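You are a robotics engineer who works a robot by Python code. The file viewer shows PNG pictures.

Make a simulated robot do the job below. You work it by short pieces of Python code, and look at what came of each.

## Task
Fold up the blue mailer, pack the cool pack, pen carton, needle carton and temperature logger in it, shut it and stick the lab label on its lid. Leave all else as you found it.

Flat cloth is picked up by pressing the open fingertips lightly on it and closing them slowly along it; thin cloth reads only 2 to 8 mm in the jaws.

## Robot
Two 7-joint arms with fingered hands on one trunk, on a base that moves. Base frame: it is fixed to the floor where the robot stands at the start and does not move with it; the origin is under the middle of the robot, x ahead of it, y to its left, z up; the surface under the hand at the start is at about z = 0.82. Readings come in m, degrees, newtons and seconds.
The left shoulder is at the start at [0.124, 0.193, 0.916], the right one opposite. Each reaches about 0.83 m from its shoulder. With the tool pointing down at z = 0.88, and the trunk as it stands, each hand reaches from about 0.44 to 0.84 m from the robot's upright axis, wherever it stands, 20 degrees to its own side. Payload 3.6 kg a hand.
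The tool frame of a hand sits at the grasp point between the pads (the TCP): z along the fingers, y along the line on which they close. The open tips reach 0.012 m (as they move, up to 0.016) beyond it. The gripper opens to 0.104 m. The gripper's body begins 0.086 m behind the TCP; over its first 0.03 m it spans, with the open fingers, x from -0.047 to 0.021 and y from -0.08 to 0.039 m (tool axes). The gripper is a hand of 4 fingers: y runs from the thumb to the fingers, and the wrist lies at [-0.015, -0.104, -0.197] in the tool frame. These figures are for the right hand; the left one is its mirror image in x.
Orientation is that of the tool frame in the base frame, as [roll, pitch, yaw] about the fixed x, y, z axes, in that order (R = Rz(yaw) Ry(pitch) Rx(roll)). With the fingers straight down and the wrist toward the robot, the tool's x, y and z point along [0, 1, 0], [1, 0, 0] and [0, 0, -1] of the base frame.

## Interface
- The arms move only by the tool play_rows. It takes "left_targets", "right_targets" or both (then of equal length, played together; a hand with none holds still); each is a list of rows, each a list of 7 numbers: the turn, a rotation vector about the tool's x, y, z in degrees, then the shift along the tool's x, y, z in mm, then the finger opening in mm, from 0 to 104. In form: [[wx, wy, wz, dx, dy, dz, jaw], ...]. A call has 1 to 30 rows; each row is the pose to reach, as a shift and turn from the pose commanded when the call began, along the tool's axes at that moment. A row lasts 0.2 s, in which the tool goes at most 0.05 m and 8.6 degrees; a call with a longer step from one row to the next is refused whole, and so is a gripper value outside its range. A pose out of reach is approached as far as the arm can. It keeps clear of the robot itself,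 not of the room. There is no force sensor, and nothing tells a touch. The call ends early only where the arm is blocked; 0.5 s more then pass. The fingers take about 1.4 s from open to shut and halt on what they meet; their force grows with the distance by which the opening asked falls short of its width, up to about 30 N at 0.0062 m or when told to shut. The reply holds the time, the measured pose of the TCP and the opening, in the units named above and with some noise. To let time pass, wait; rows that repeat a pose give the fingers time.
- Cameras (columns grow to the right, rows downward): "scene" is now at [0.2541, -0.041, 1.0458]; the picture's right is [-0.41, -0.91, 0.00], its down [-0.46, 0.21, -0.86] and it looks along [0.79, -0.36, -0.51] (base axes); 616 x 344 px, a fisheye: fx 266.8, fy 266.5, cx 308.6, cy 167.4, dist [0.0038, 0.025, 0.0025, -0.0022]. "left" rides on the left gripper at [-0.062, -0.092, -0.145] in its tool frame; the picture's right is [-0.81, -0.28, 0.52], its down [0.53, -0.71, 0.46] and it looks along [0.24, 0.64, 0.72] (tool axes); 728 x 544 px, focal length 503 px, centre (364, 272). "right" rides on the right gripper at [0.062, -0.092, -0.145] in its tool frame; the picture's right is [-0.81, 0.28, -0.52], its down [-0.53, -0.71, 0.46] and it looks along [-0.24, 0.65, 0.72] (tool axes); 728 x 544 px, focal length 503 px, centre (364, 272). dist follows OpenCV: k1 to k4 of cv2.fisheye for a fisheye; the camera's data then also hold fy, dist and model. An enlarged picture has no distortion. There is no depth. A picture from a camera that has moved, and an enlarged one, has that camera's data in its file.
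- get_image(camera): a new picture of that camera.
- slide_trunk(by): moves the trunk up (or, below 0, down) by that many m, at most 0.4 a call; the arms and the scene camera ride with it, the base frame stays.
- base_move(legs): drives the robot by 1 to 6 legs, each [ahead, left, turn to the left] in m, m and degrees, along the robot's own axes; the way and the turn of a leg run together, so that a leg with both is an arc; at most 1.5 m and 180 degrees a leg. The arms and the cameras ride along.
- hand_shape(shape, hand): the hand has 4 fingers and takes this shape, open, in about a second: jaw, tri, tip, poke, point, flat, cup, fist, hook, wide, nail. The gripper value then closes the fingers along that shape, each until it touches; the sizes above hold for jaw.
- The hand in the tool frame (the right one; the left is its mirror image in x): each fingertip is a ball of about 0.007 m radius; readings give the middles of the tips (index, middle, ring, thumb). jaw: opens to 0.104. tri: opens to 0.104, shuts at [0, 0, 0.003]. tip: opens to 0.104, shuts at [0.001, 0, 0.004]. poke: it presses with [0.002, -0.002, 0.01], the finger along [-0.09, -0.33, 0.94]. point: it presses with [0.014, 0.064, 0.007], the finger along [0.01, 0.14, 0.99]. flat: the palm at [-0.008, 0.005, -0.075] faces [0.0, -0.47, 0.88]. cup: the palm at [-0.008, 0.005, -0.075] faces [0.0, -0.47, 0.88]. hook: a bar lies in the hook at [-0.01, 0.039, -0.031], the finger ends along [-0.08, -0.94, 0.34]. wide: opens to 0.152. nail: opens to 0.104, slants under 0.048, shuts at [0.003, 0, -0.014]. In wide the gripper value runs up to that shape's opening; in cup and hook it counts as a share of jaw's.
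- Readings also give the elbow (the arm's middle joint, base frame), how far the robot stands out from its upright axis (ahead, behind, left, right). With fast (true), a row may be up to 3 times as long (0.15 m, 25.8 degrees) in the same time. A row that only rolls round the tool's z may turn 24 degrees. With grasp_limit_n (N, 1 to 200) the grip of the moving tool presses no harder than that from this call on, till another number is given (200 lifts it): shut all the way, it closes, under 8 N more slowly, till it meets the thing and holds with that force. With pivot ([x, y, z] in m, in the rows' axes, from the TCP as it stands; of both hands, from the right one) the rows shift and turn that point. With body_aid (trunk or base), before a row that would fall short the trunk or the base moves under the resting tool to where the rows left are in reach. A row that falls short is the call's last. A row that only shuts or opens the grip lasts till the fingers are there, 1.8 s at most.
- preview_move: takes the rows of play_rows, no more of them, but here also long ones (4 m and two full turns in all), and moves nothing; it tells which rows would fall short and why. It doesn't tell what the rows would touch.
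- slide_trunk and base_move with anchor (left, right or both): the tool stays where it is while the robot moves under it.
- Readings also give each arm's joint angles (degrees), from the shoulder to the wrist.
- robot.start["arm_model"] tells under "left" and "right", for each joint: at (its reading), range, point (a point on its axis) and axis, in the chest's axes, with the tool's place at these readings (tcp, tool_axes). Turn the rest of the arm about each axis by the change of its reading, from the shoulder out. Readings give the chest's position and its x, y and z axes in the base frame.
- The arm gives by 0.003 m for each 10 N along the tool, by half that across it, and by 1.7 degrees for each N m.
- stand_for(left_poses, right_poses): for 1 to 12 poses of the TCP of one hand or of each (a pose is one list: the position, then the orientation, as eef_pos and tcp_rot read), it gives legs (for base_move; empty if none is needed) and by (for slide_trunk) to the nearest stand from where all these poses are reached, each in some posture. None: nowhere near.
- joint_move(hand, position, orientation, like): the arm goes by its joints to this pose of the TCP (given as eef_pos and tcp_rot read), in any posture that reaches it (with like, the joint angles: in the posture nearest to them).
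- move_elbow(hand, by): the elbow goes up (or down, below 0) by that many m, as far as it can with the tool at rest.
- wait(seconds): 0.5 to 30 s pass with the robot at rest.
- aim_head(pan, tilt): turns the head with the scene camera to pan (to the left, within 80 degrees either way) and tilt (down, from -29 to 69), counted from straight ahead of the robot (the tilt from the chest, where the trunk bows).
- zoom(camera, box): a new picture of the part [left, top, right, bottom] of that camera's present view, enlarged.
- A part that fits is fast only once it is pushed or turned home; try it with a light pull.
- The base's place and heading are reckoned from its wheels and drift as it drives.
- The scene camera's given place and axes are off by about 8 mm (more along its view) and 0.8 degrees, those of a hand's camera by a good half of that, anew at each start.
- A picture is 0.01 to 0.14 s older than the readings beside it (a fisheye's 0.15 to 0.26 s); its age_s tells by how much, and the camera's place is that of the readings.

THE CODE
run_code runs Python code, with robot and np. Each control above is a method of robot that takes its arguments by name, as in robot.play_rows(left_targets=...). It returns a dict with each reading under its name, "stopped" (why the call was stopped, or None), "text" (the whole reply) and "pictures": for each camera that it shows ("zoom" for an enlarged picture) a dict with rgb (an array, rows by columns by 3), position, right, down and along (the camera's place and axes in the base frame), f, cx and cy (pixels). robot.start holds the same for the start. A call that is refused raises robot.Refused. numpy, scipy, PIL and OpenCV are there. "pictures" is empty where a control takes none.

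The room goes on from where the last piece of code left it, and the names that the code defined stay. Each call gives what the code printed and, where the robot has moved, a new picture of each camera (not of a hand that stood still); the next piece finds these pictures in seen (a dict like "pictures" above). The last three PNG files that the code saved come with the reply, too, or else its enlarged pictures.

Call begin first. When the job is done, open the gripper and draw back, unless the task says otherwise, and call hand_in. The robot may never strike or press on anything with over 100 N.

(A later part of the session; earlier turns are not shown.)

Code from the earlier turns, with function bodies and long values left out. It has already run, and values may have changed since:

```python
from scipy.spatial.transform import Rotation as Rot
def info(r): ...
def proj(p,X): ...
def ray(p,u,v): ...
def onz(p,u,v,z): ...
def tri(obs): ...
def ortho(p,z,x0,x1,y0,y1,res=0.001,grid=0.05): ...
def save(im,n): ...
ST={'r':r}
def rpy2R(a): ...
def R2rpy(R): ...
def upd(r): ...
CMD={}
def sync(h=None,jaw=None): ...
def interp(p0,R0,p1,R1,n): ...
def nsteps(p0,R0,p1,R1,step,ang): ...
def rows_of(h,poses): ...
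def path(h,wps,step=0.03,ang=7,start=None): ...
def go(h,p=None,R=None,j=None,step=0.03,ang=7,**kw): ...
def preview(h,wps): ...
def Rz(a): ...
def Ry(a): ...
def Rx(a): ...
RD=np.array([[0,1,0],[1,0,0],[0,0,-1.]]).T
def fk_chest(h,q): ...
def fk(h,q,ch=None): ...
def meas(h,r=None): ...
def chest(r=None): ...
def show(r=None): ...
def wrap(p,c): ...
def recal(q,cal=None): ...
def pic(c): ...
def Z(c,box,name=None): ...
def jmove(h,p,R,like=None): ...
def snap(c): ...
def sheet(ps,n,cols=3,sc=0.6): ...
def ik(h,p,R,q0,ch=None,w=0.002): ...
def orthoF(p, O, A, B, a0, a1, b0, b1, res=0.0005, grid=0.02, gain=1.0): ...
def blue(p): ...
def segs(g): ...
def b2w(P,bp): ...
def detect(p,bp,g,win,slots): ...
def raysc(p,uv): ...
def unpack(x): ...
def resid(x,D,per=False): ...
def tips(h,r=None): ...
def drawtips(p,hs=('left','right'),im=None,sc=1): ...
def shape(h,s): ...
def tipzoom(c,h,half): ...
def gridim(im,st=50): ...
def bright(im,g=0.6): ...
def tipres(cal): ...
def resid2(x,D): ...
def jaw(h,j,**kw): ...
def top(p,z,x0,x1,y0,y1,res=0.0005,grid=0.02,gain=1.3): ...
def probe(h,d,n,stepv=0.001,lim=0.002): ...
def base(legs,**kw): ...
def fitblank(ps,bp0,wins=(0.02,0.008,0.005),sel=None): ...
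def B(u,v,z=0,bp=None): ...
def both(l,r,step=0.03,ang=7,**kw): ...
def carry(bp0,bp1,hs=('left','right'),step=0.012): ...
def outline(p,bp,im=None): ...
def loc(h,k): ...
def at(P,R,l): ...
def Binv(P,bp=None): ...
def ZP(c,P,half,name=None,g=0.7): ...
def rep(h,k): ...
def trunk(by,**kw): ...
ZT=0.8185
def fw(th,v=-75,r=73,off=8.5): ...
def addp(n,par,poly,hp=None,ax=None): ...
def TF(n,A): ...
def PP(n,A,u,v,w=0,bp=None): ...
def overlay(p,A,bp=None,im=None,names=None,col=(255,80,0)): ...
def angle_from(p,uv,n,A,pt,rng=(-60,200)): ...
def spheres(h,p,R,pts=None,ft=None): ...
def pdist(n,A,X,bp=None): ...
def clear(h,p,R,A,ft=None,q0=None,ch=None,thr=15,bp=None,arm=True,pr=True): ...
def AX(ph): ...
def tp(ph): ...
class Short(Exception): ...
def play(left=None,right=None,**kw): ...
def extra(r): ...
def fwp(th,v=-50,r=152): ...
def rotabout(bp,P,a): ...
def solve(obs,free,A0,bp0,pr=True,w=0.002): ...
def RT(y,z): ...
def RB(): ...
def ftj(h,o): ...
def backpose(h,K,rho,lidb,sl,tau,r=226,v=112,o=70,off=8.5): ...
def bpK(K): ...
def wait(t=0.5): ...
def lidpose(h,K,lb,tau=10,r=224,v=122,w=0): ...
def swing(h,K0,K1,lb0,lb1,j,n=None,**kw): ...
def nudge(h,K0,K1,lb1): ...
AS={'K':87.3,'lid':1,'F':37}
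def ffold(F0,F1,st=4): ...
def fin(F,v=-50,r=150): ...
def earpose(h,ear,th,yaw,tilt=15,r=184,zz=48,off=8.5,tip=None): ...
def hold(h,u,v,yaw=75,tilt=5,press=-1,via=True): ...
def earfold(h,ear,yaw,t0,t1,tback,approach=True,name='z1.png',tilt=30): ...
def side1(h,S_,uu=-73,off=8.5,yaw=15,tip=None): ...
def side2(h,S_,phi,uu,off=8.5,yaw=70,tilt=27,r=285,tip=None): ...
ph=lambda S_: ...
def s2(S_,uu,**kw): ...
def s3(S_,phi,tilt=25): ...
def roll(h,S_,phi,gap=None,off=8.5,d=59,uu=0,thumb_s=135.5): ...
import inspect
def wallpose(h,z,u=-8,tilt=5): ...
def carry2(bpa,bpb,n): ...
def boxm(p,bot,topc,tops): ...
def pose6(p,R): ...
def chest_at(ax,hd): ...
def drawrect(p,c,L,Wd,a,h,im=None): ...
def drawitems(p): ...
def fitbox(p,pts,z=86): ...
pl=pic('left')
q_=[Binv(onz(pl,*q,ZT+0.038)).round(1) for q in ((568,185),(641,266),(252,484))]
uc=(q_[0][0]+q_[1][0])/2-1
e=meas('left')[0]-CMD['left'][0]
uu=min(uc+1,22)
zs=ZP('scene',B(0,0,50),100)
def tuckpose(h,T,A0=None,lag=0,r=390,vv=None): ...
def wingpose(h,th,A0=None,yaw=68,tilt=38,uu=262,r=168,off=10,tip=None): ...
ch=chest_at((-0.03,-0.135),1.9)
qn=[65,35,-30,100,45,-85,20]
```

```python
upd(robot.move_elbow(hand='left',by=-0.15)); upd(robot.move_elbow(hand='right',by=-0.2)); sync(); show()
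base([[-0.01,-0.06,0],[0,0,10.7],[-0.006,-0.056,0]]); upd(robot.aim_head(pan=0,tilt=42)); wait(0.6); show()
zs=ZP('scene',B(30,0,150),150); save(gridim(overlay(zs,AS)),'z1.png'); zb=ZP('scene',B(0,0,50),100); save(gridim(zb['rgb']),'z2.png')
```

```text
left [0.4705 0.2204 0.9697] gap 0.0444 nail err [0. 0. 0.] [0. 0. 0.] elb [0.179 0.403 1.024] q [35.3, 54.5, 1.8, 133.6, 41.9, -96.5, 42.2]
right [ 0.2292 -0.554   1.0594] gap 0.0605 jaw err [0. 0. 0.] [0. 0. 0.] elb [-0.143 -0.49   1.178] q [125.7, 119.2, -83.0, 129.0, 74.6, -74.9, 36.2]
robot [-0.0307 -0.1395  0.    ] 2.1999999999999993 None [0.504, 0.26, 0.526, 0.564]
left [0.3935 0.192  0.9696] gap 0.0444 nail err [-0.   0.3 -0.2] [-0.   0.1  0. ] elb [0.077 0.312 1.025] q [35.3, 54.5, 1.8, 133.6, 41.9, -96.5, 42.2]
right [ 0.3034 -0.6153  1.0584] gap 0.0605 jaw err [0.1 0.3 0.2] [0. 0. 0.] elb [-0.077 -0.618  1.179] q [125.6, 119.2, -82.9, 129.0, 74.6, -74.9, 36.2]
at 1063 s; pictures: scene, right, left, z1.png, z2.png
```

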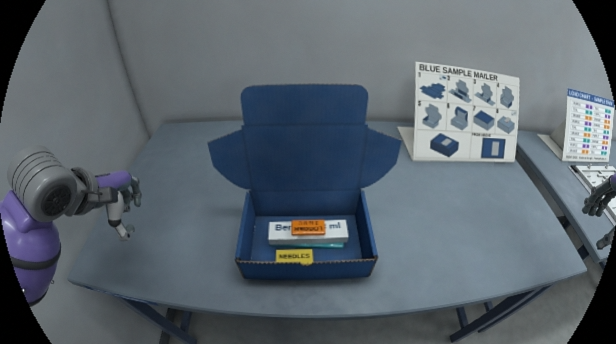

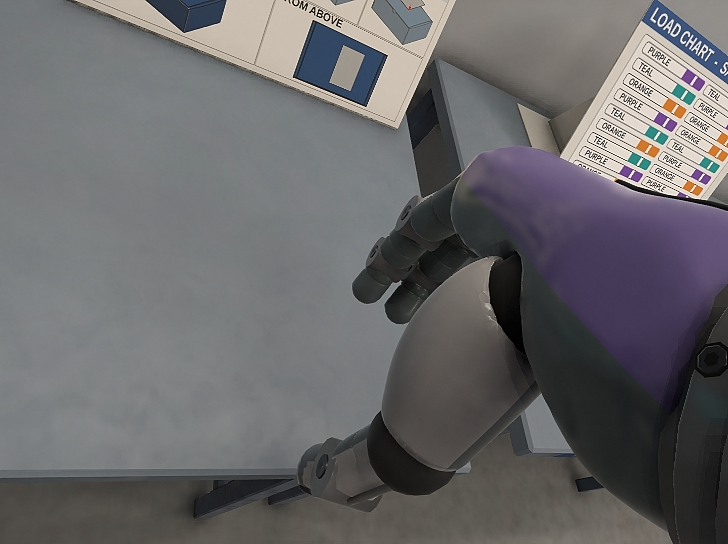

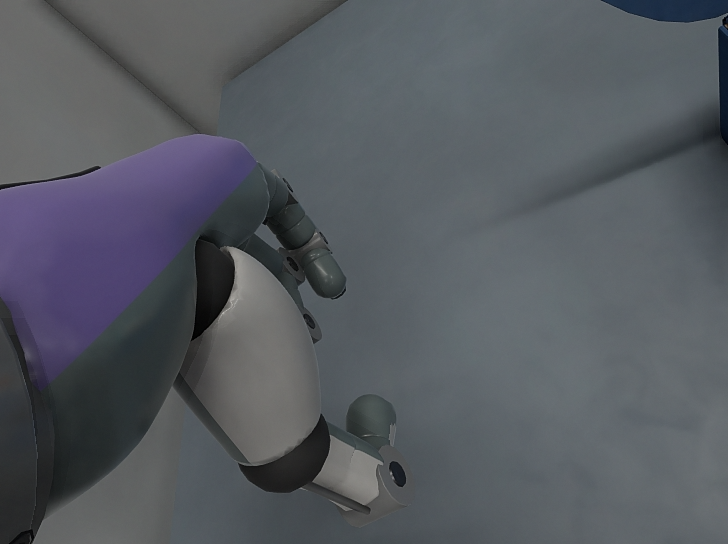

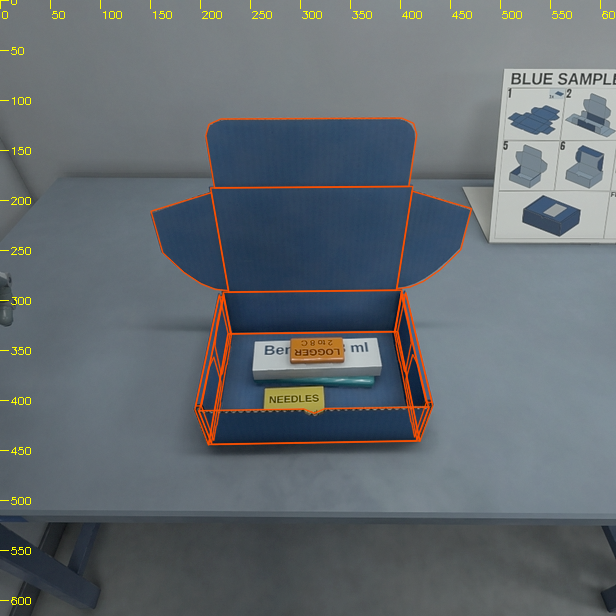

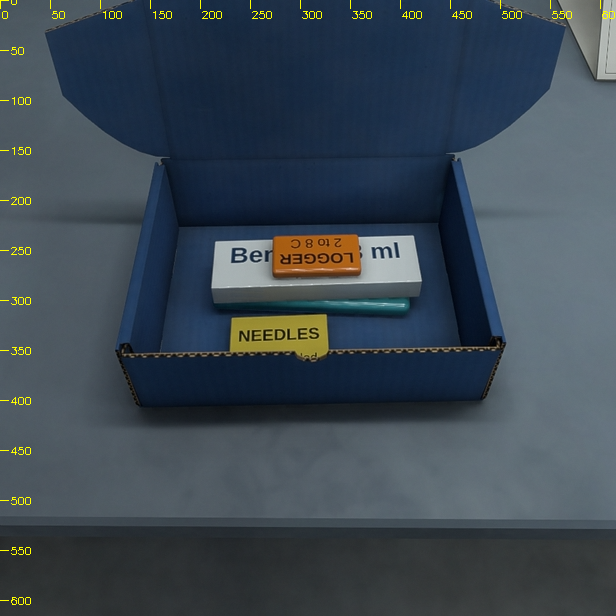

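```python
BP=fitbox(zb,[(117,350),(506,344),(462,160),(156,164)],z=85)
p,R,A=tuckpose('right',0,lag=-15)
seq=[(np.array([0.42,-0.48,1.13]),RD),(np.array([0.50,-0.30,1.19]),R),(p+[-0.008,0,0.05],R),(p,R)]+[tuckpose('right',T,lag=np.interp(T,[0,35,72,106],[-15,0,12,22]))[:2] for T in (20,40,60,80,106)]
print(preview('right',seq)[:300])
for p_,R_ in seq[:3]: go('right',p_,R_,j=40); print(ST['r']['right_joint angles'])
shape('left','point'); wait(0.7); sync(); show(); print(ST['r']['left_fingertips'])
pr=pic('right'); save(overlay(pr,AS),'z1.png')
```

```text
c [ 0.4536 -0.1193  0.9063] size 0.1632 0.2524 a 1.94
every row is in reach
right fingertips at the last pose, as now bent (base frame): [[0.473, -0.193, 1.087], [0.471, -0.21, 1.087], [0.466, -0.225, 1.089], [0.458, -0.198, 1.012]]
[124.7, 87.1, -72.1, 120.4, 82.7, -82.8, 35.4]
[130.7, 55.1, -75.2, 117.3, 68.1, -87.4, 60.2]
[131.3, 22.6, -81.2, 96.3, 60.3, -89.1, 71.5]
left [0.3935 0.192  0.9696] gap 0.0 point err [0. 0. 0.] [0. 0. 0.] elb [0.073 0.314 1.025] q [34.7, 54.4, 1.6, 133.4, 41.5, -96.1, 42.1]
right [ 0.5518 -0.1228  1.1833] gap 0.0383 jaw err [0. 0. 0.] [0. 0. 0.] elb [ 0.33  -0.413  1.284] q [131.3, 22.7, -81.2, 96.4, 60.3, -89.1, 71.5]
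[[-0.015, 0.0633, 0.0005], [0.0103, -0.0069, -0.0567], [0.0248, -0.0099, -0.0625], [-0.0179, 0.0313, -0.0271]]
at 1071 s; pictures: scene, right, left, z1.png
```

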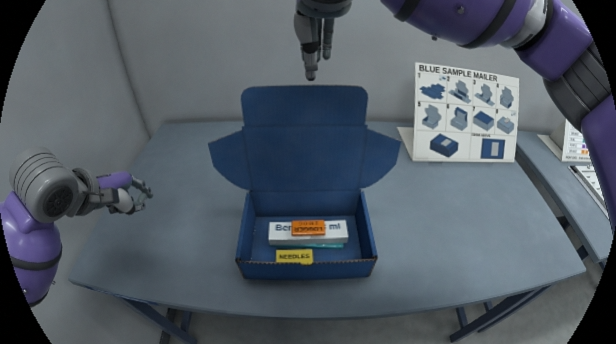

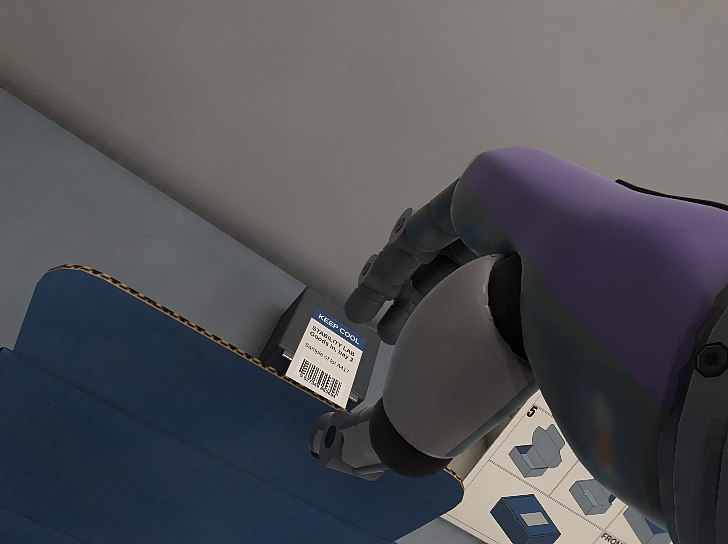

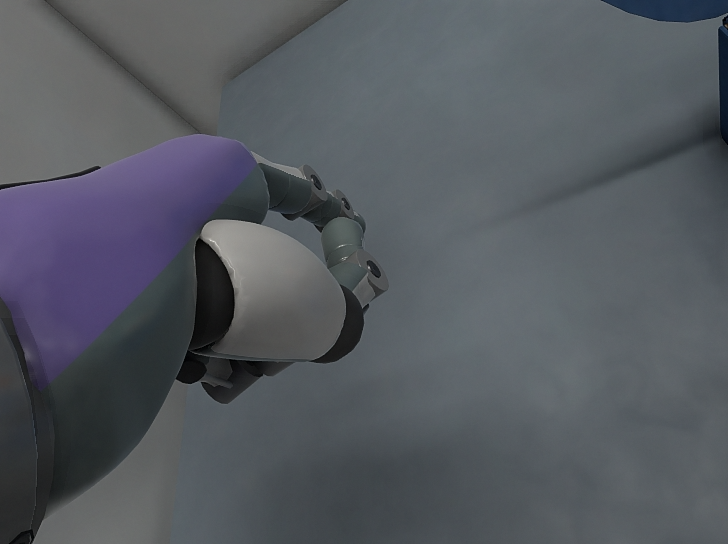

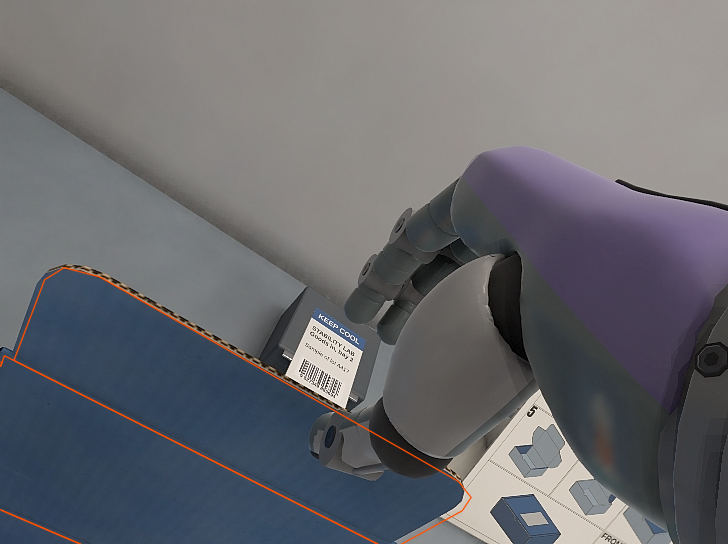

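```python
jaw('left',96); upd(robot.move_elbow(hand='right',by=-0.1)); sync('right'); AS['lid']=0.2
lagf=lambda T: np.interp(T,[0,35,72,106],[-12,0,12,20])
p,R,A=tuckpose('right',0,lag=lagf(0),r=388); go('right',p,R,j=36,step=0.015); wait(0.3); show()
jaw('right',0,grasp_limit_n=22); wait(0.5); show()
play(right=[(*tuckpose('right',T,lag=lagf(T),r=388)[:2],0) for T in np.linspace(4,45,11)]); wait(0.6); show()
A={**AS,'T':45}
pr=pic('right'); save(overlay(pr,A),'z1.png'); zs=ZP('scene',B(30,0,170),140); save(gridim(overlay(zs,A)),'z2.png')
```

```text
left [0.3932 0.1907 0.9704] gap 0.0 point err [-0.3 -1.3  0.8] [0. 0. 0.] elb [0.076 0.316 1.023] q [35.7, 54.6, 1.9, 133.7, 42.2, -96.8, 42.2]
right [ 0.5577 -0.125   1.1284] gap 0.0359 jaw err [-1.9 -1.3 -0.1] [-0.   0.  -0.3] elb [ 0.347 -0.37   1.151] q [104.6, 14.5, -53.4, 96.3, 36.1, -104.9, 55.9]
left [0.3933 0.1907 0.9704] gap 0.0 point err [-0.2 -1.3  0.8] [0. 0. 0.] elb [0.076 0.316 1.023] q [35.7, 54.6, 1.9, 133.7, 42.2, -96.8, 42.2]
right [ 0.5584 -0.1253  1.1277] gap 0.0 jaw err [-1.2 -1.6 -0.8] [-0.1 -0.  -0.1] elb [ 0.347 -0.37   1.151] q [104.6, 14.5, -53.4, 96.2, 36.1, -104.8, 55.7]
left [0.3935 0.1923 0.9693] gap 0.0 point err [-0.   0.3 -0.3] [-0.1 -0.1 -0. ] elb [0.077 0.316 1.023] q [35.0, 54.4, 1.7, 133.5, 41.7, -96.3, 42.1]
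right [ 0.5075 -0.124   1.1195] gap 0.0 jaw err [-3.8  1.3  5.9] [ 0.4 -0.6  0.1] elb [ 0.324 -0.414  1.106] q [95.3, 23.5, -67.2, 127.0, 4.1, -103.0, 70.3]
at 1085 s; pictures: scene, right, z1.png, z2.png
```

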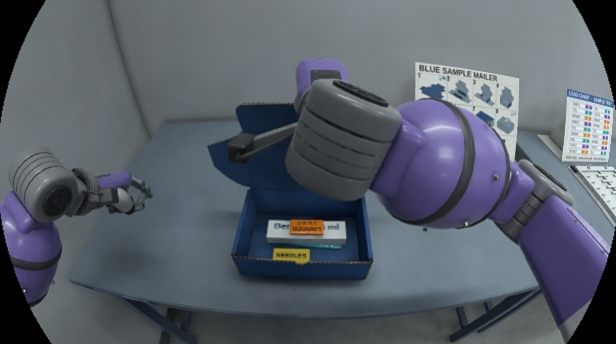

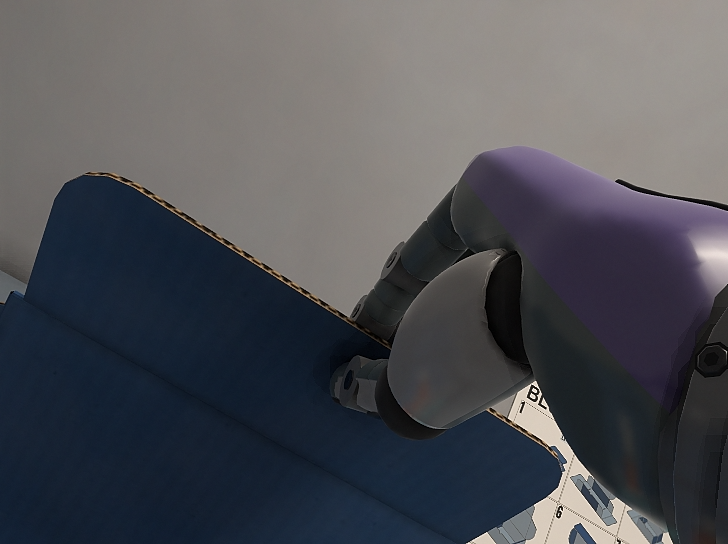

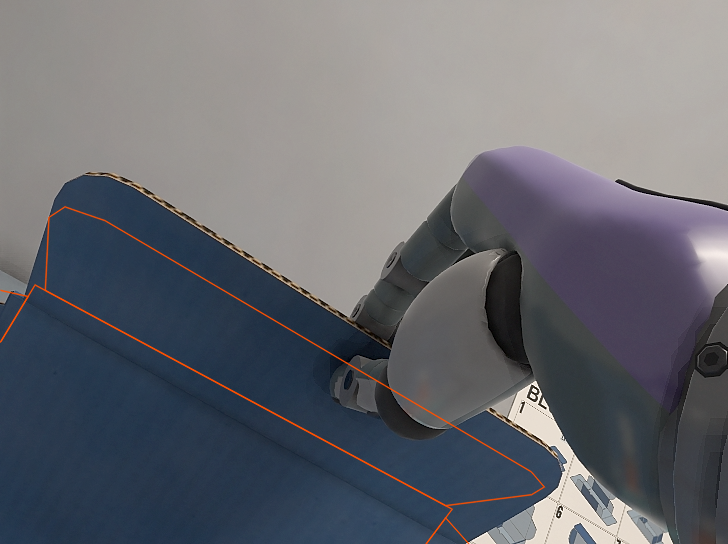

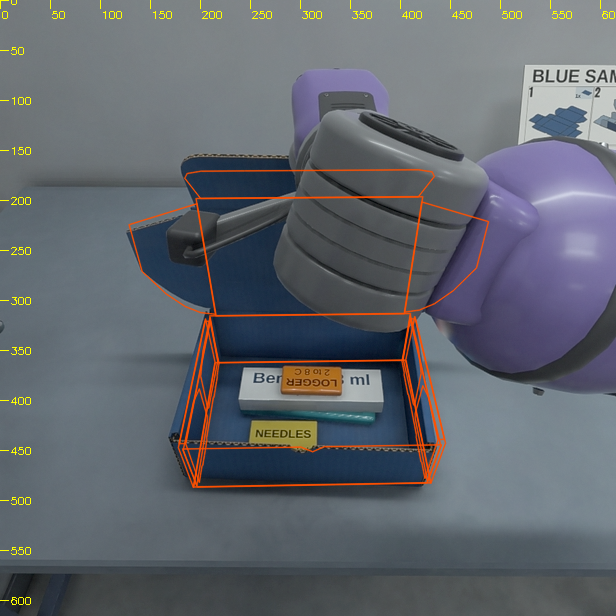

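```python
pL=np.array([0.42,0.17,1.02]); RL=Rz(-62)@Ry(-38)@RD
print(preview('left',[(pL,RL)])[:100]); go('left',pL,RL); wait(0.6)
pl=pic('left'); save(gridim(overlay(pl,A)),'z1.png'); pr=pic('right'); save(gridim(pr['rgb']),'z3.png'); zb=ZP('scene',B(0,0,50),100); save(gridim(zb['rgb']),'z2.png'); show()
```

```text
every row is in reach
left fingertips at the last pose, as now bent (base frame): [[0.443, 0.053, 1.
left [0.4195 0.1688 1.0197] gap 0.0 point err [-0.5 -1.2 -0.3] [-0.1 -0.5 -0.2] elb [0.082 0.289 0.993] q [35.2, 46.0, 18.2, 97.5, 113.1, -81.6, -58.6]
right [ 0.5096 -0.1243  1.1213] gap 0.0001 jaw err [-1.7  1.   7.7] [ 0.3 -0.5  0.1] elb [ 0.324 -0.414  1.106] q [95.3, 23.4, -67.2, 126.9, 4.1, -103.0, 70.4]
at 1089 s; pictures: scene, left, z1.png, z3.png, z2.png
```

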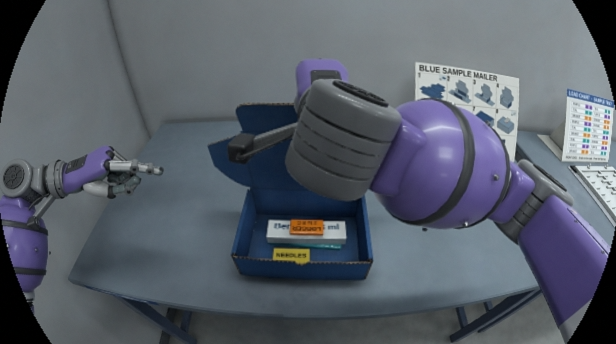

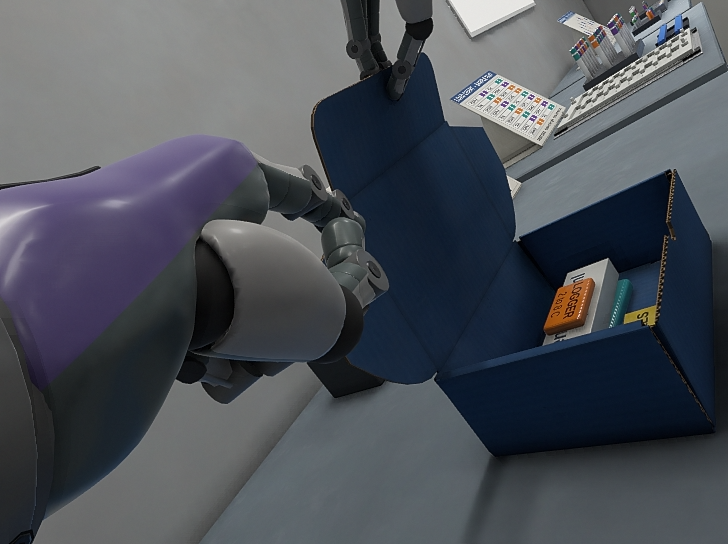

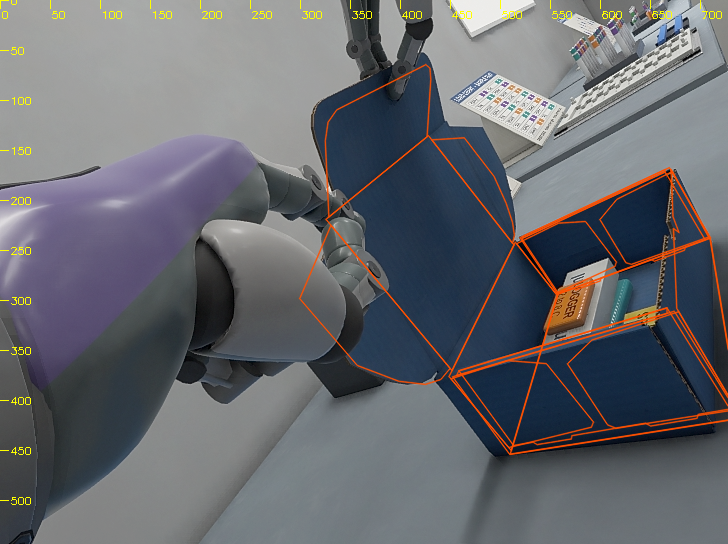

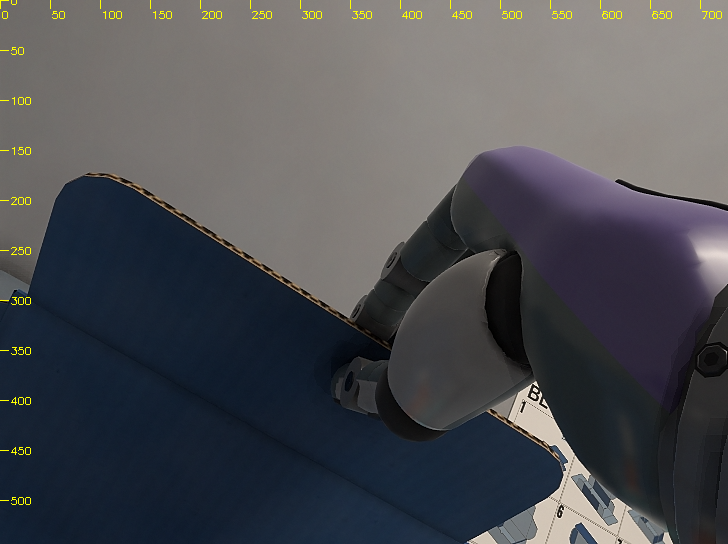

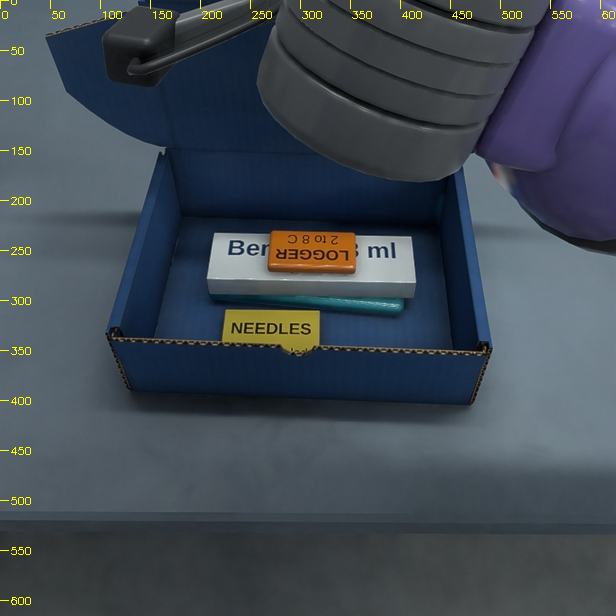

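```python
def boxobs(p,**k):
    d={'FLt':(-81.5,126.5,82.5),'FRt':(-81.5,-126.5,82.5),'RLt':(81.5,126.5,82.5),'RRt':(81.5,-126.5,82.5),'FLb':(-81.5,126.5,-2),'FRb':(-81.5,-126.5,-2),'RLb':(81.5,126.5,-2),'RRb':(81.5,-126.5,-2)}
    return [(p,'base',d[n],uv) for n,uv in k.items()]
print(Binv(PP('base',AS,0,0,82.5)))
obs=boxobs(zb,FLt=(107,336),FRt=(492,349),RLt=(154,156),FLb=(129,391),FRb=(473,404))+boxobs(pl,FLb=(714,433),RLb=(497,456),RLt=(435,378),FRt=(673,168))
obs+=[(pr,'lid',(324,114.5,0),(15,292)),(pr,'T',(397,105,0),(66,184)),(pr,'T',(397,-105,0),(562,464)),(pl,'lid',(294,-188.5,0),(481,127)),(pl,'T',(397,105,0),(314,107)),(pl,'T',(397,-105,0),(425,54)),(zb,'lid',(294,188.5,0),(46,36))]
A1,bp1=solve(obs,['x','y','a','K','lid','T'],{**AS,'T':30},BP)
print(Binv(meas('right')[0]), [Binv(t).round(1) for t in tips('right')])
for r in (380,385,390): print(r,Binv(PP('T',A1,r,0,0,bp=bp1)))
```

```text
[ 0.  0. 84.]
{'K': 95.9, 'lid': -7.2, 'F': 89.0, 'eKR': 90.0, 'eFR': 90.0, 'SR': 90.0, 'PR': 90.0, 'IR': 90.0, 'eKL': 90.0, 'eFL': 90.0, 'SL': 90.0, 'PL': 90.0, 'IL': 90.0, 'T': 25.0, 'WL': 0.0, 'WR': 0.0} [ 0.4576 -0.1136  0.8213 -0.886 ] res [1.3 2.2 3.6 1.7 1.3 4.4 3.1 6.9 2.9 0.5 6.5 2.9 1.5 4.  1.5 2.9]
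[ 55.7964  -6.9028 302.8   ] [array([ 61.6,  -3.4, 303.7]), array([ 62.6, -20. , 303.1]), array([ 60. , -35.2, 305.6]), array([ 51.7,  -7.7, 296.9])]
380 [ 58.2384   2.8923 294.8005]
385 [ 56.2316   2.9912 299.379 ]
390 [ 54.2248   3.0901 303.9575]
at 1089 s; pictures: none, as the robot has not moved
```

```python
BPold=BP.copy()
_,bp1=solve(boxobs(zb,FLt=(107,336),FRt=(492,349),RLt=(154,156),FLb=(129,391),FRb=(473,404)),['x','y','a'],AS,BP)
BP=bp1; yoff=BPold[3]-BP[3]; vv0=Binv(CMD['right'][0])[1]; print(yoff,vv0,Binv(CMD['right'][0]))
def tp(h,T,r=388,A0=None,lag=None):
    p,R,A=tuckpose(h,T,A0=A0,lag=lagf(T) if lag is None else lag,r=r,vv=vv0); return p,R@Rz(-yoff),A
print(Rot.from_matrix(tp('right',45)[1]@CMD['right'][1].T).as_rotvec()*57.3, tp('right',45)[0]-CMD['right'][0])
def chain(P,r=64):
    u,_,z=Binv(P); d=np.array([u-84,z-84.5]); L=np.linalg.norm(d); T=np.degrees(np.arccos(np.clip((L*L-159.5**2-r*r)/(2*159.5*r),-1,1)))
    return round(T,1), round(np.degrees(np.arctan2(d[1],d[0]))-np.degrees(np.arctan2(r*np.sin(np.radians(T)),159.5+r*np.cos(np.radians(T)))),1)
def pinchpt(h): t=tips(h); return (t[3]+(t[0]*2+t[1])/3)/2
for Ts in ((49,53,57),(61,65,69,73)):
    play(right=[(*tp('right',T)[:2],0) for T in Ts]); wait(0.5); rep('right',3); print(Ts[-1],chain(pinchpt('right')))
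A={**AS,'T':70}
pl=pic('left'); save(gridim(overlay(pl,A)),'z1.png'); pr=pic('right'); save(overlay(pr,A),'z3.png')
```

```text
{'K': 85.5, 'lid': 0.2, 'F': 89.0, 'eKR': 90.0, 'eFR': 90.0, 'SR': 90.0, 'PR': 90.0, 'IR': 90.0, 'eKL': 90.0, 'eFL': 90.0, 'SL': 90.0, 'PL': 90.0, 'IL': 90.0, 'T': 0.0, 'WL': 0.0, 'WR': 0.0} [ 0.4566 -0.1129  0.8213 -0.8016] res [0.2 1.7 2.5 2.2 1.7]
2.737408922388703 -11.697967306125754 [ 54.8859 -11.698  295.1101]
[-1.6647 -0.0165 -0.5643] [ 0.0026 -0.      0.    ]
tip [ 40.6 -11.6 281.7] err [-3.3  1.1  2.9] [-0.0007 -0.0074  0.0017]
57 (np.float64(52.7), np.float64(86.5))
tip [ 33.9 -13.4 264.2] err [-1.8 -0.6  1.8] [-0.0007 -0.0074  0.0017]
73 (np.float64(71.3), np.float64(85.4))
at 1092 s; pictures: scene, right, z1.png, z3.png
```

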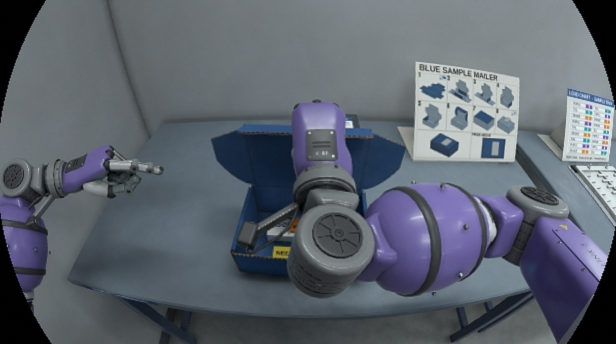

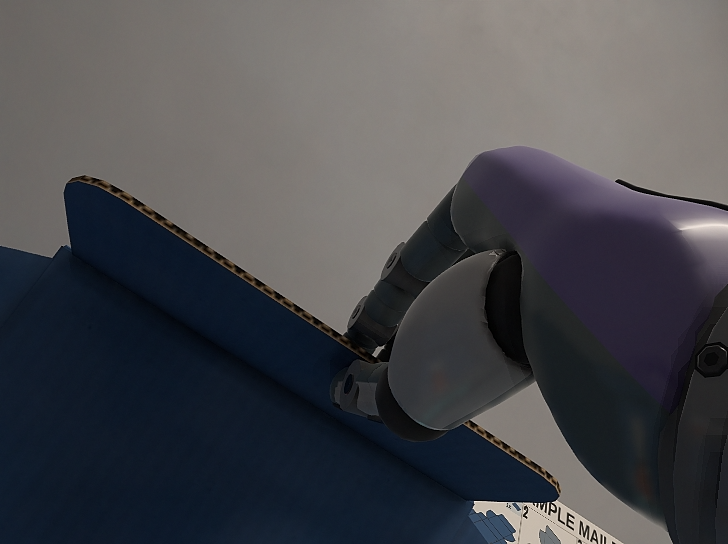

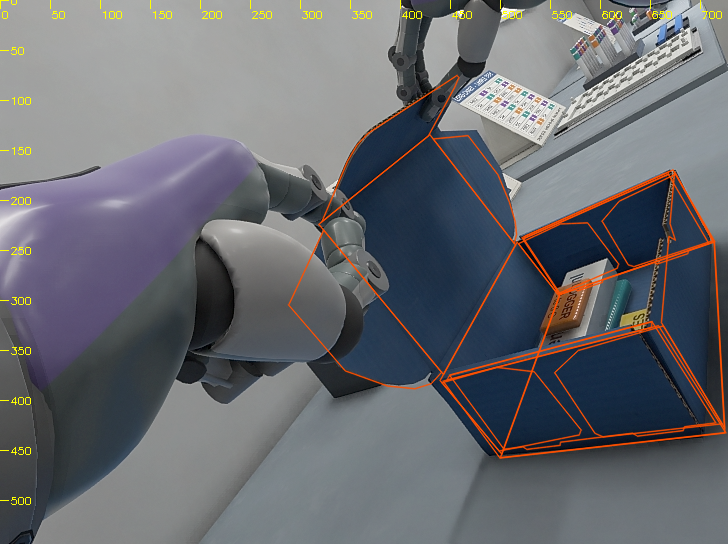

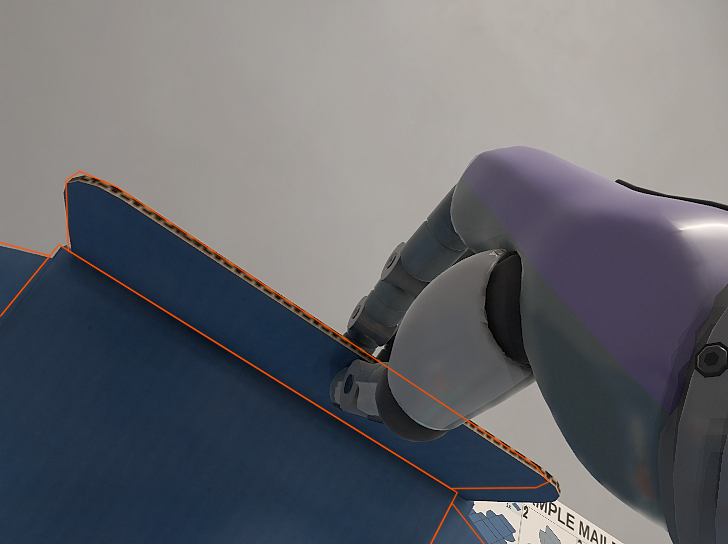

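```python
play(right=[(*tp('right',T)[:2],0) for T in np.linspace(77,104,8)]); wait(0.6); rep('right',3); print(chain(pinchpt('right')))
A={**AS,'T':103}
pl=pic('left'); save(gridim(overlay(pl,A)),'z1.png')
play(right=[(*tp('right',T)[:2],0) for T in np.linspace(99,72,7)]); wait(0.6); rep('right',3); print(chain(pinchpt('right')))
AS['T']=71
pl=pic('left'); save(gridim(pl['rgb']),'z2.png'); pr=pic('right'); save(gridim(overlay(pr,AS)),'z3.png')
```

```text
tip [ 32.5 -12.1 228.9] err [-2.7  1.1  4. ] [-0.0011 -0.0092  0.003 ]
(np.float64(101.7), np.float64(85.2))
tip [ 35.2 -14.2 260. ] err [-0.1 -0.8 -2. ] [-0.0013 -0.0092  0.0018]
(np.float64(75.3), np.float64(84.4))
at 1098 s; pictures: scene, z1.png, z2.png, z3.png
```

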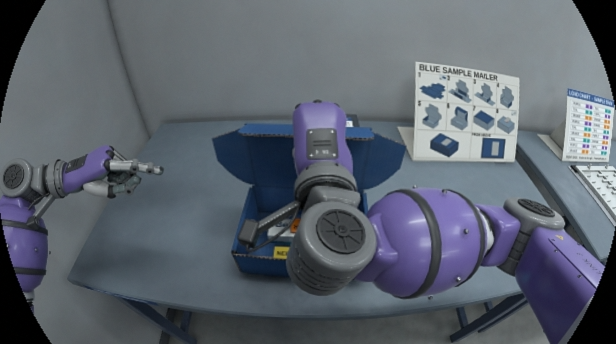

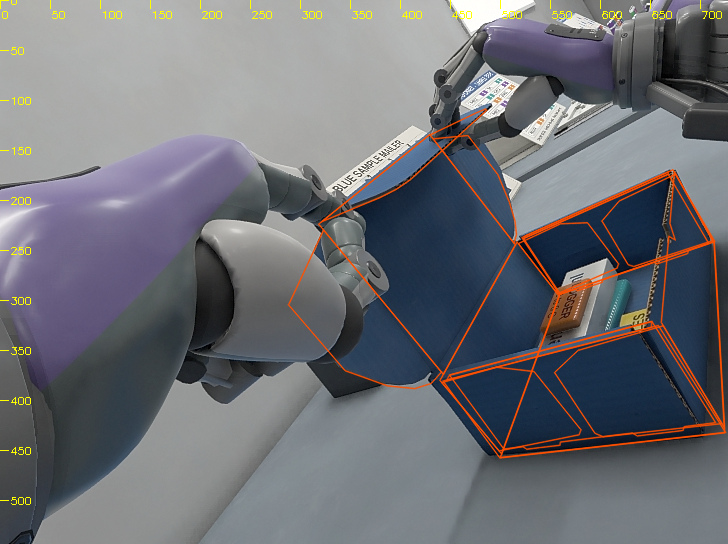

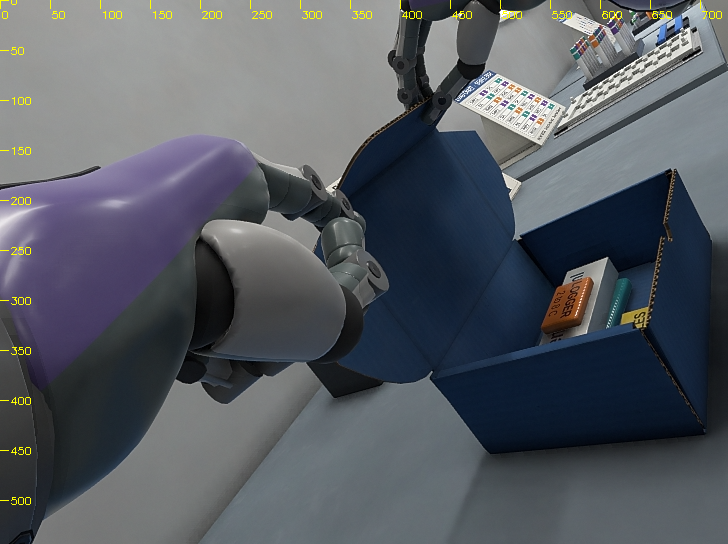

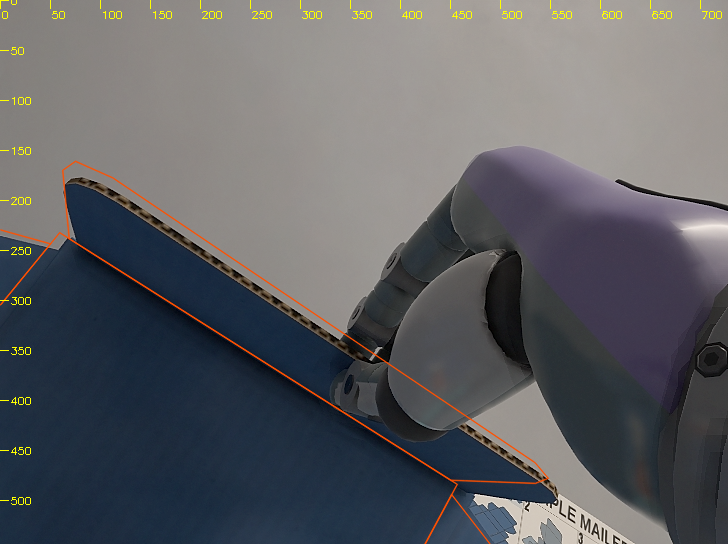

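```python
zs=ZP('scene',B(30,60,130),110); save(gridim(zs['rgb']),'z2.png')
obs=boxobs(pl,FLb=(705,433),RLb=(492,452),RLt=(430,377),FRt=(674,168),FLt=(645,334))
obs+=[(pr,'lid',(324,114.5,0),(62,240)),(pr,'T',(397,105,0),(66,185)),(pr,'T',(397,-105,0),(557,492)),(pl,'lid',(294,-188.5,0),(476,131))]
A1,bp1=solve(obs,['x','y','a','lid','T'],AS,BP)
save(gridim(overlay(zs,A1,bp1) if 'bp' in inspect.signature(overlay).parameters else zs['rgb']),'z1.png'); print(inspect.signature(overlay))
```

```text
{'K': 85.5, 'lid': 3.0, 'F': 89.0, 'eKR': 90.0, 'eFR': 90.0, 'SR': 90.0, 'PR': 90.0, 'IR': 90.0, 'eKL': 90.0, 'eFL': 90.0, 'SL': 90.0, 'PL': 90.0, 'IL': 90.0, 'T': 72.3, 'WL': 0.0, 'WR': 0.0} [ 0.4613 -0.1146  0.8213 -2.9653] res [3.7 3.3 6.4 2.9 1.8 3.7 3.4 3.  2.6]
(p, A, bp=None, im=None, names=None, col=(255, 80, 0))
at 1098 s; pictures: z2.png, z1.png
```

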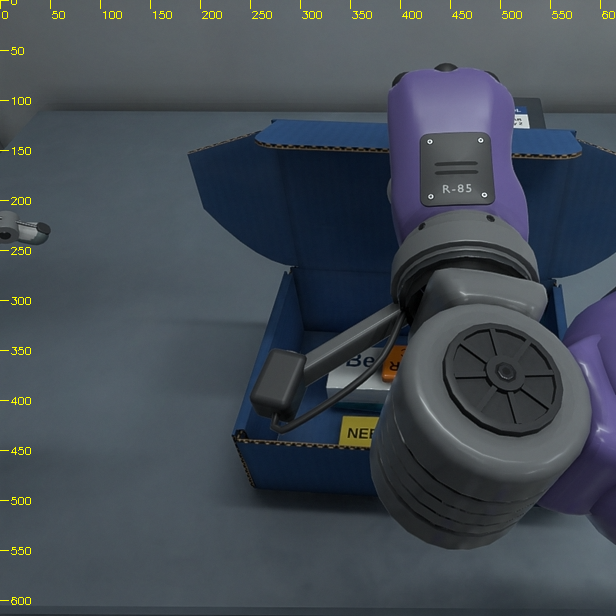

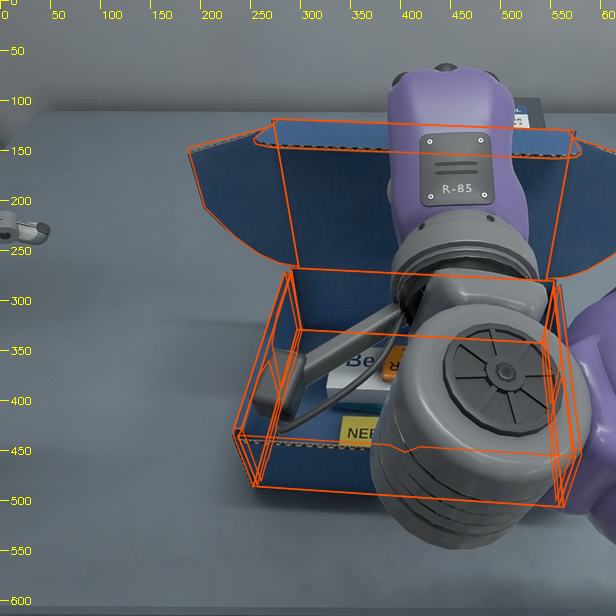

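```python
BP=bp1; AS.update(lid=3,T=72.3)
jaw('right',26); wait(0.8); sync('right')
pl=pic('left'); pr=pic('right'); zs=ZP('scene',B(30,60,130),110)
save(gridim(overlay(pr,AS)),'z3.png'); save(gridim(overlay(zs,AS)),'z1.png'); save(gridim(overlay(pl,AS)),'z2.png')
```

```text
at 1100 s; pictures: scene, right, z3.png, z1.png, z2.png
```

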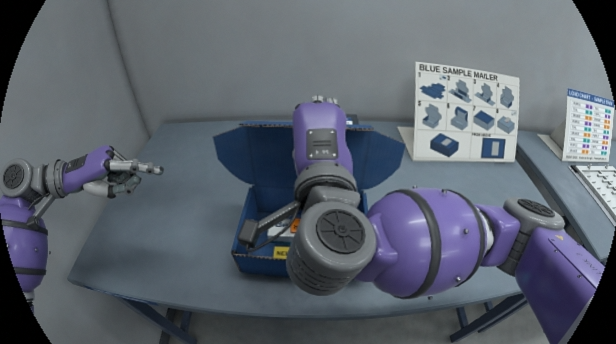

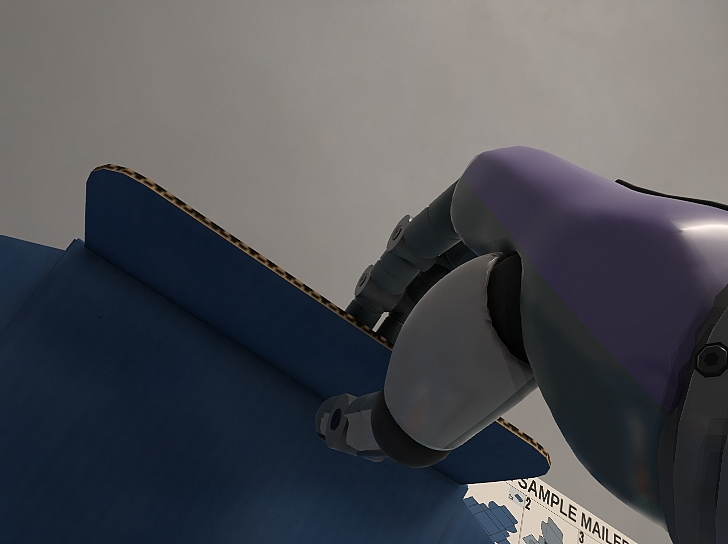

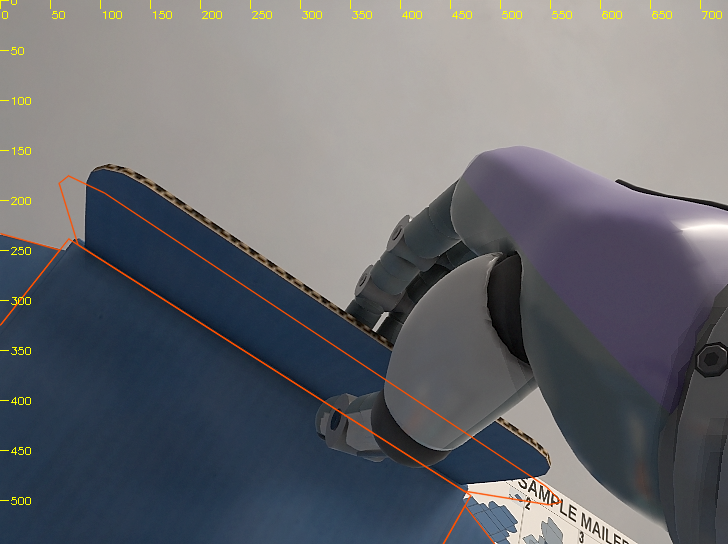

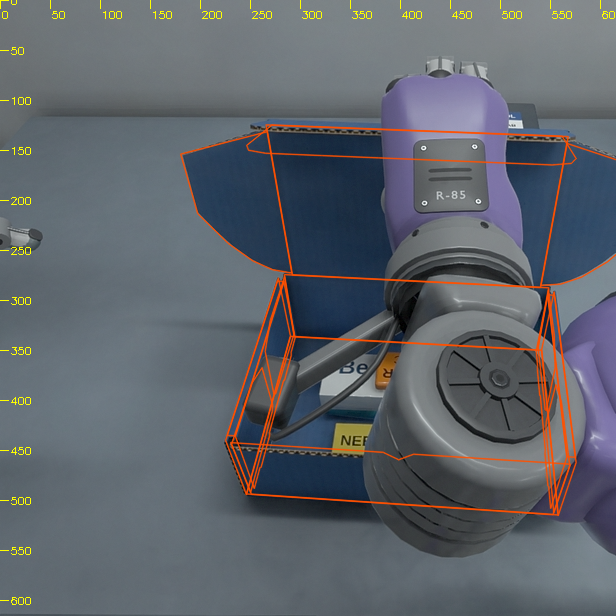

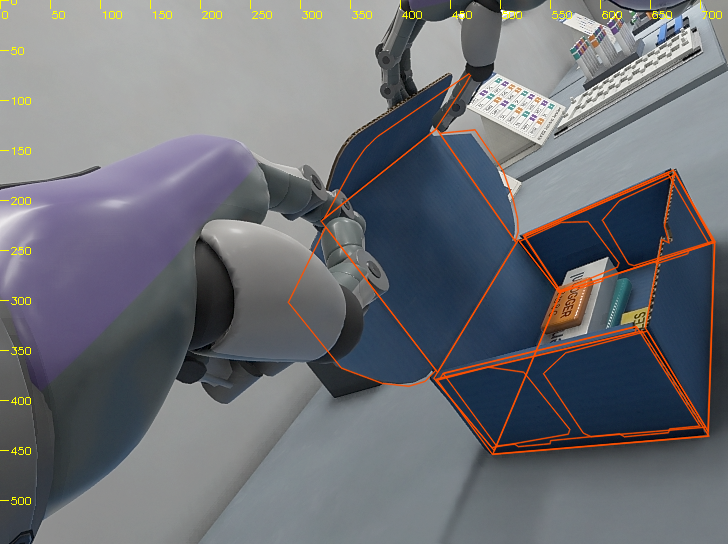

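```python
yoff=BPold[3]-BP[3]; vv0=Binv(CMD['right'][0])[1]; print(yoff,vv0)
play(right=[(*tp('right',T,r=390)[:2],34) for T in (68,63,58,54)]); wait(0.8)
pl=pic('left'); pr=pic('right'); zs=ZP('scene',B(30,60,130),110); A={**AS,'T':56,'lid':1.5}
save(gridim(overlay(pr,A)),'z3.png'); save(gridim(overlay(pl,A)),'z2.png')
```

```text
4.901086925160055 -9.725157734215372
at 1102 s; pictures: scene, right, z3.png, z2.png
```

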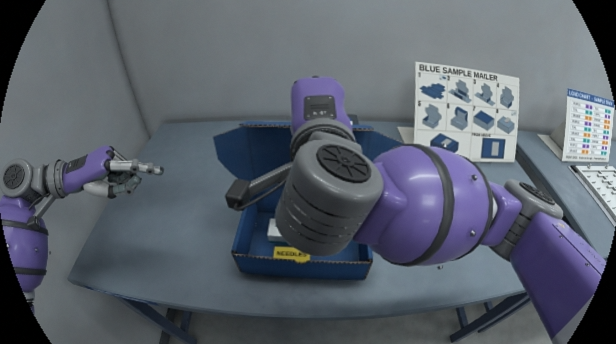

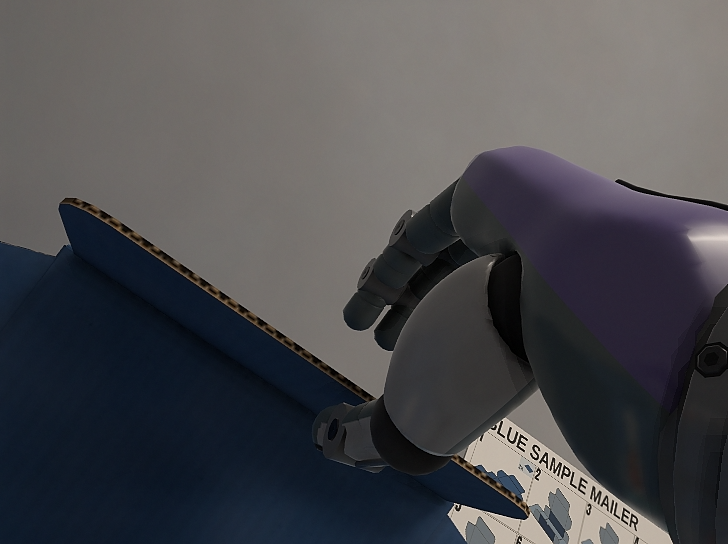

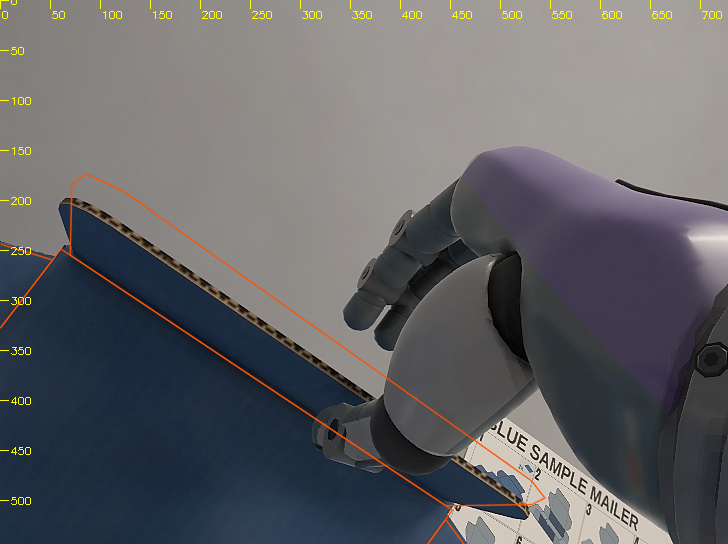

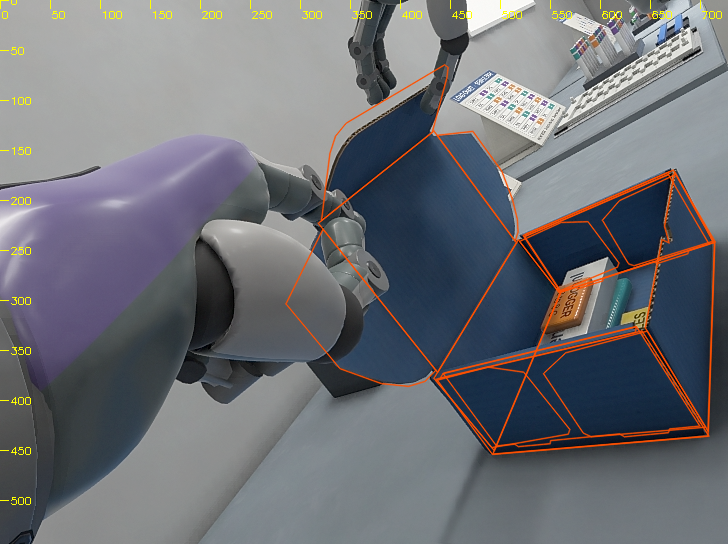

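```python
obs=[(pr,'lid',(324,114.5,0),(66,246)),(pr,'T',(397,105,0),(60,206)),(pr,'T',(397,-105,0),(527,514)),(pl,'lid',(294,-188.5,0),(470,133))]
A1,_=solve(obs,['lid','T'],AS,BP); AS.update(lid=A1['lid'],T=A1['T'])
yoff=3.0
go('right',*tp('right',AS['T'],r=390)[:2],j=34,step=0.01)
vv0=66; p,R,A=tp('right',AS['T'],r=388); print(preview('right',[(p,R)])[:100]); clear('right',p,R,AS,ftj('right',3),thr=25)
go('right',p,R,step=0.02); wait(0.3); sync('right'); go('right',p,R); wait(0.3); rep('right',3)
jaw('right',0,grasp_limit_n=18); wait(0.5); rep('right',3)
tipL=loc('left',0); p,R,A=wingpose('left',-14,tip=tipL); v_=RB()[:,1]
clear('left',p,R,AS,ST['r']['left_fingertips'],thr=20)
go('left',p+v_*0.07,R); wait(0.4)
zs=ZP('scene',B(30,60,150),120); save(gridim(overlay(zs,AS)),'z1.png')
```

```text
{'K': 85.5, 'lid': -0.8, 'F': 89.0, 'eKR': 90.0, 'eFR': 90.0, 'SR': 90.0, 'PR': 90.0, 'IR': 90.0, 'eKL': 90.0, 'eFL': 90.0, 'SL': 90.0, 'PL': 90.0, 'IL': 90.0, 'T': 68.3, 'WL': 0.0, 'WR': 0.0} [ 0.4613 -0.1146  0.8213 -2.9653] res [1.  2.2 2.1 0.9]
every row is in reach
right fingertips at the last pose, as now bent (base frame): [[0.515, -0.123, 
('q', [90, 9, -80, 116, -24, -104, 72], 'e 0 0.0', 'elb', [0.32, -0.34, 1.07]) {'f0/T': 1, 'f1/T': 2, 'f2/T': 4, 'th/T': -1}
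tip [ 30.1  63.7 254.3] err [-0.8 -0.4  0.4] [-0.0007 -0.0249  0.0027]
tip [ 41.2  65.6 269.1] err [-0.9 -0.1  0.5] [ 0.0001 -0.0064  0.0025]
('q', [77, 26, -6, 45, 96, -89, -83], 'e 0 0.0', 'elb', [0.26, 0.2, 1.04]) {'f0/WL': 4, 'th/WL': 6}
NOTE ['left hand out of reach, approached as far as the arm can: row 7 (row 7: the arm is stretched; short by 0.01 m and 0.0 degrees)']
Traceback (most recent call last):
  File "code180", line 10, in <module>
    go('left',p+v_*0.07,R); wait(0.4)
    ~~^^^^^^^^^^^^^^^^^^^^
  File "code8", line 54, in go
    return play(**{h:path(h,[(p,R,j)],step,ang)},**kw)
  File "code54", line 21, in play
    raise Short(str(r['stopped'])+str(ex_))
Short: None['left hand out of reach, approached as far as the arm can: row 7 (row 7: the arm is stretched; short by 0.01 m and 0.0 degrees)']
at 1110 s; pictures: scene, right, left
```

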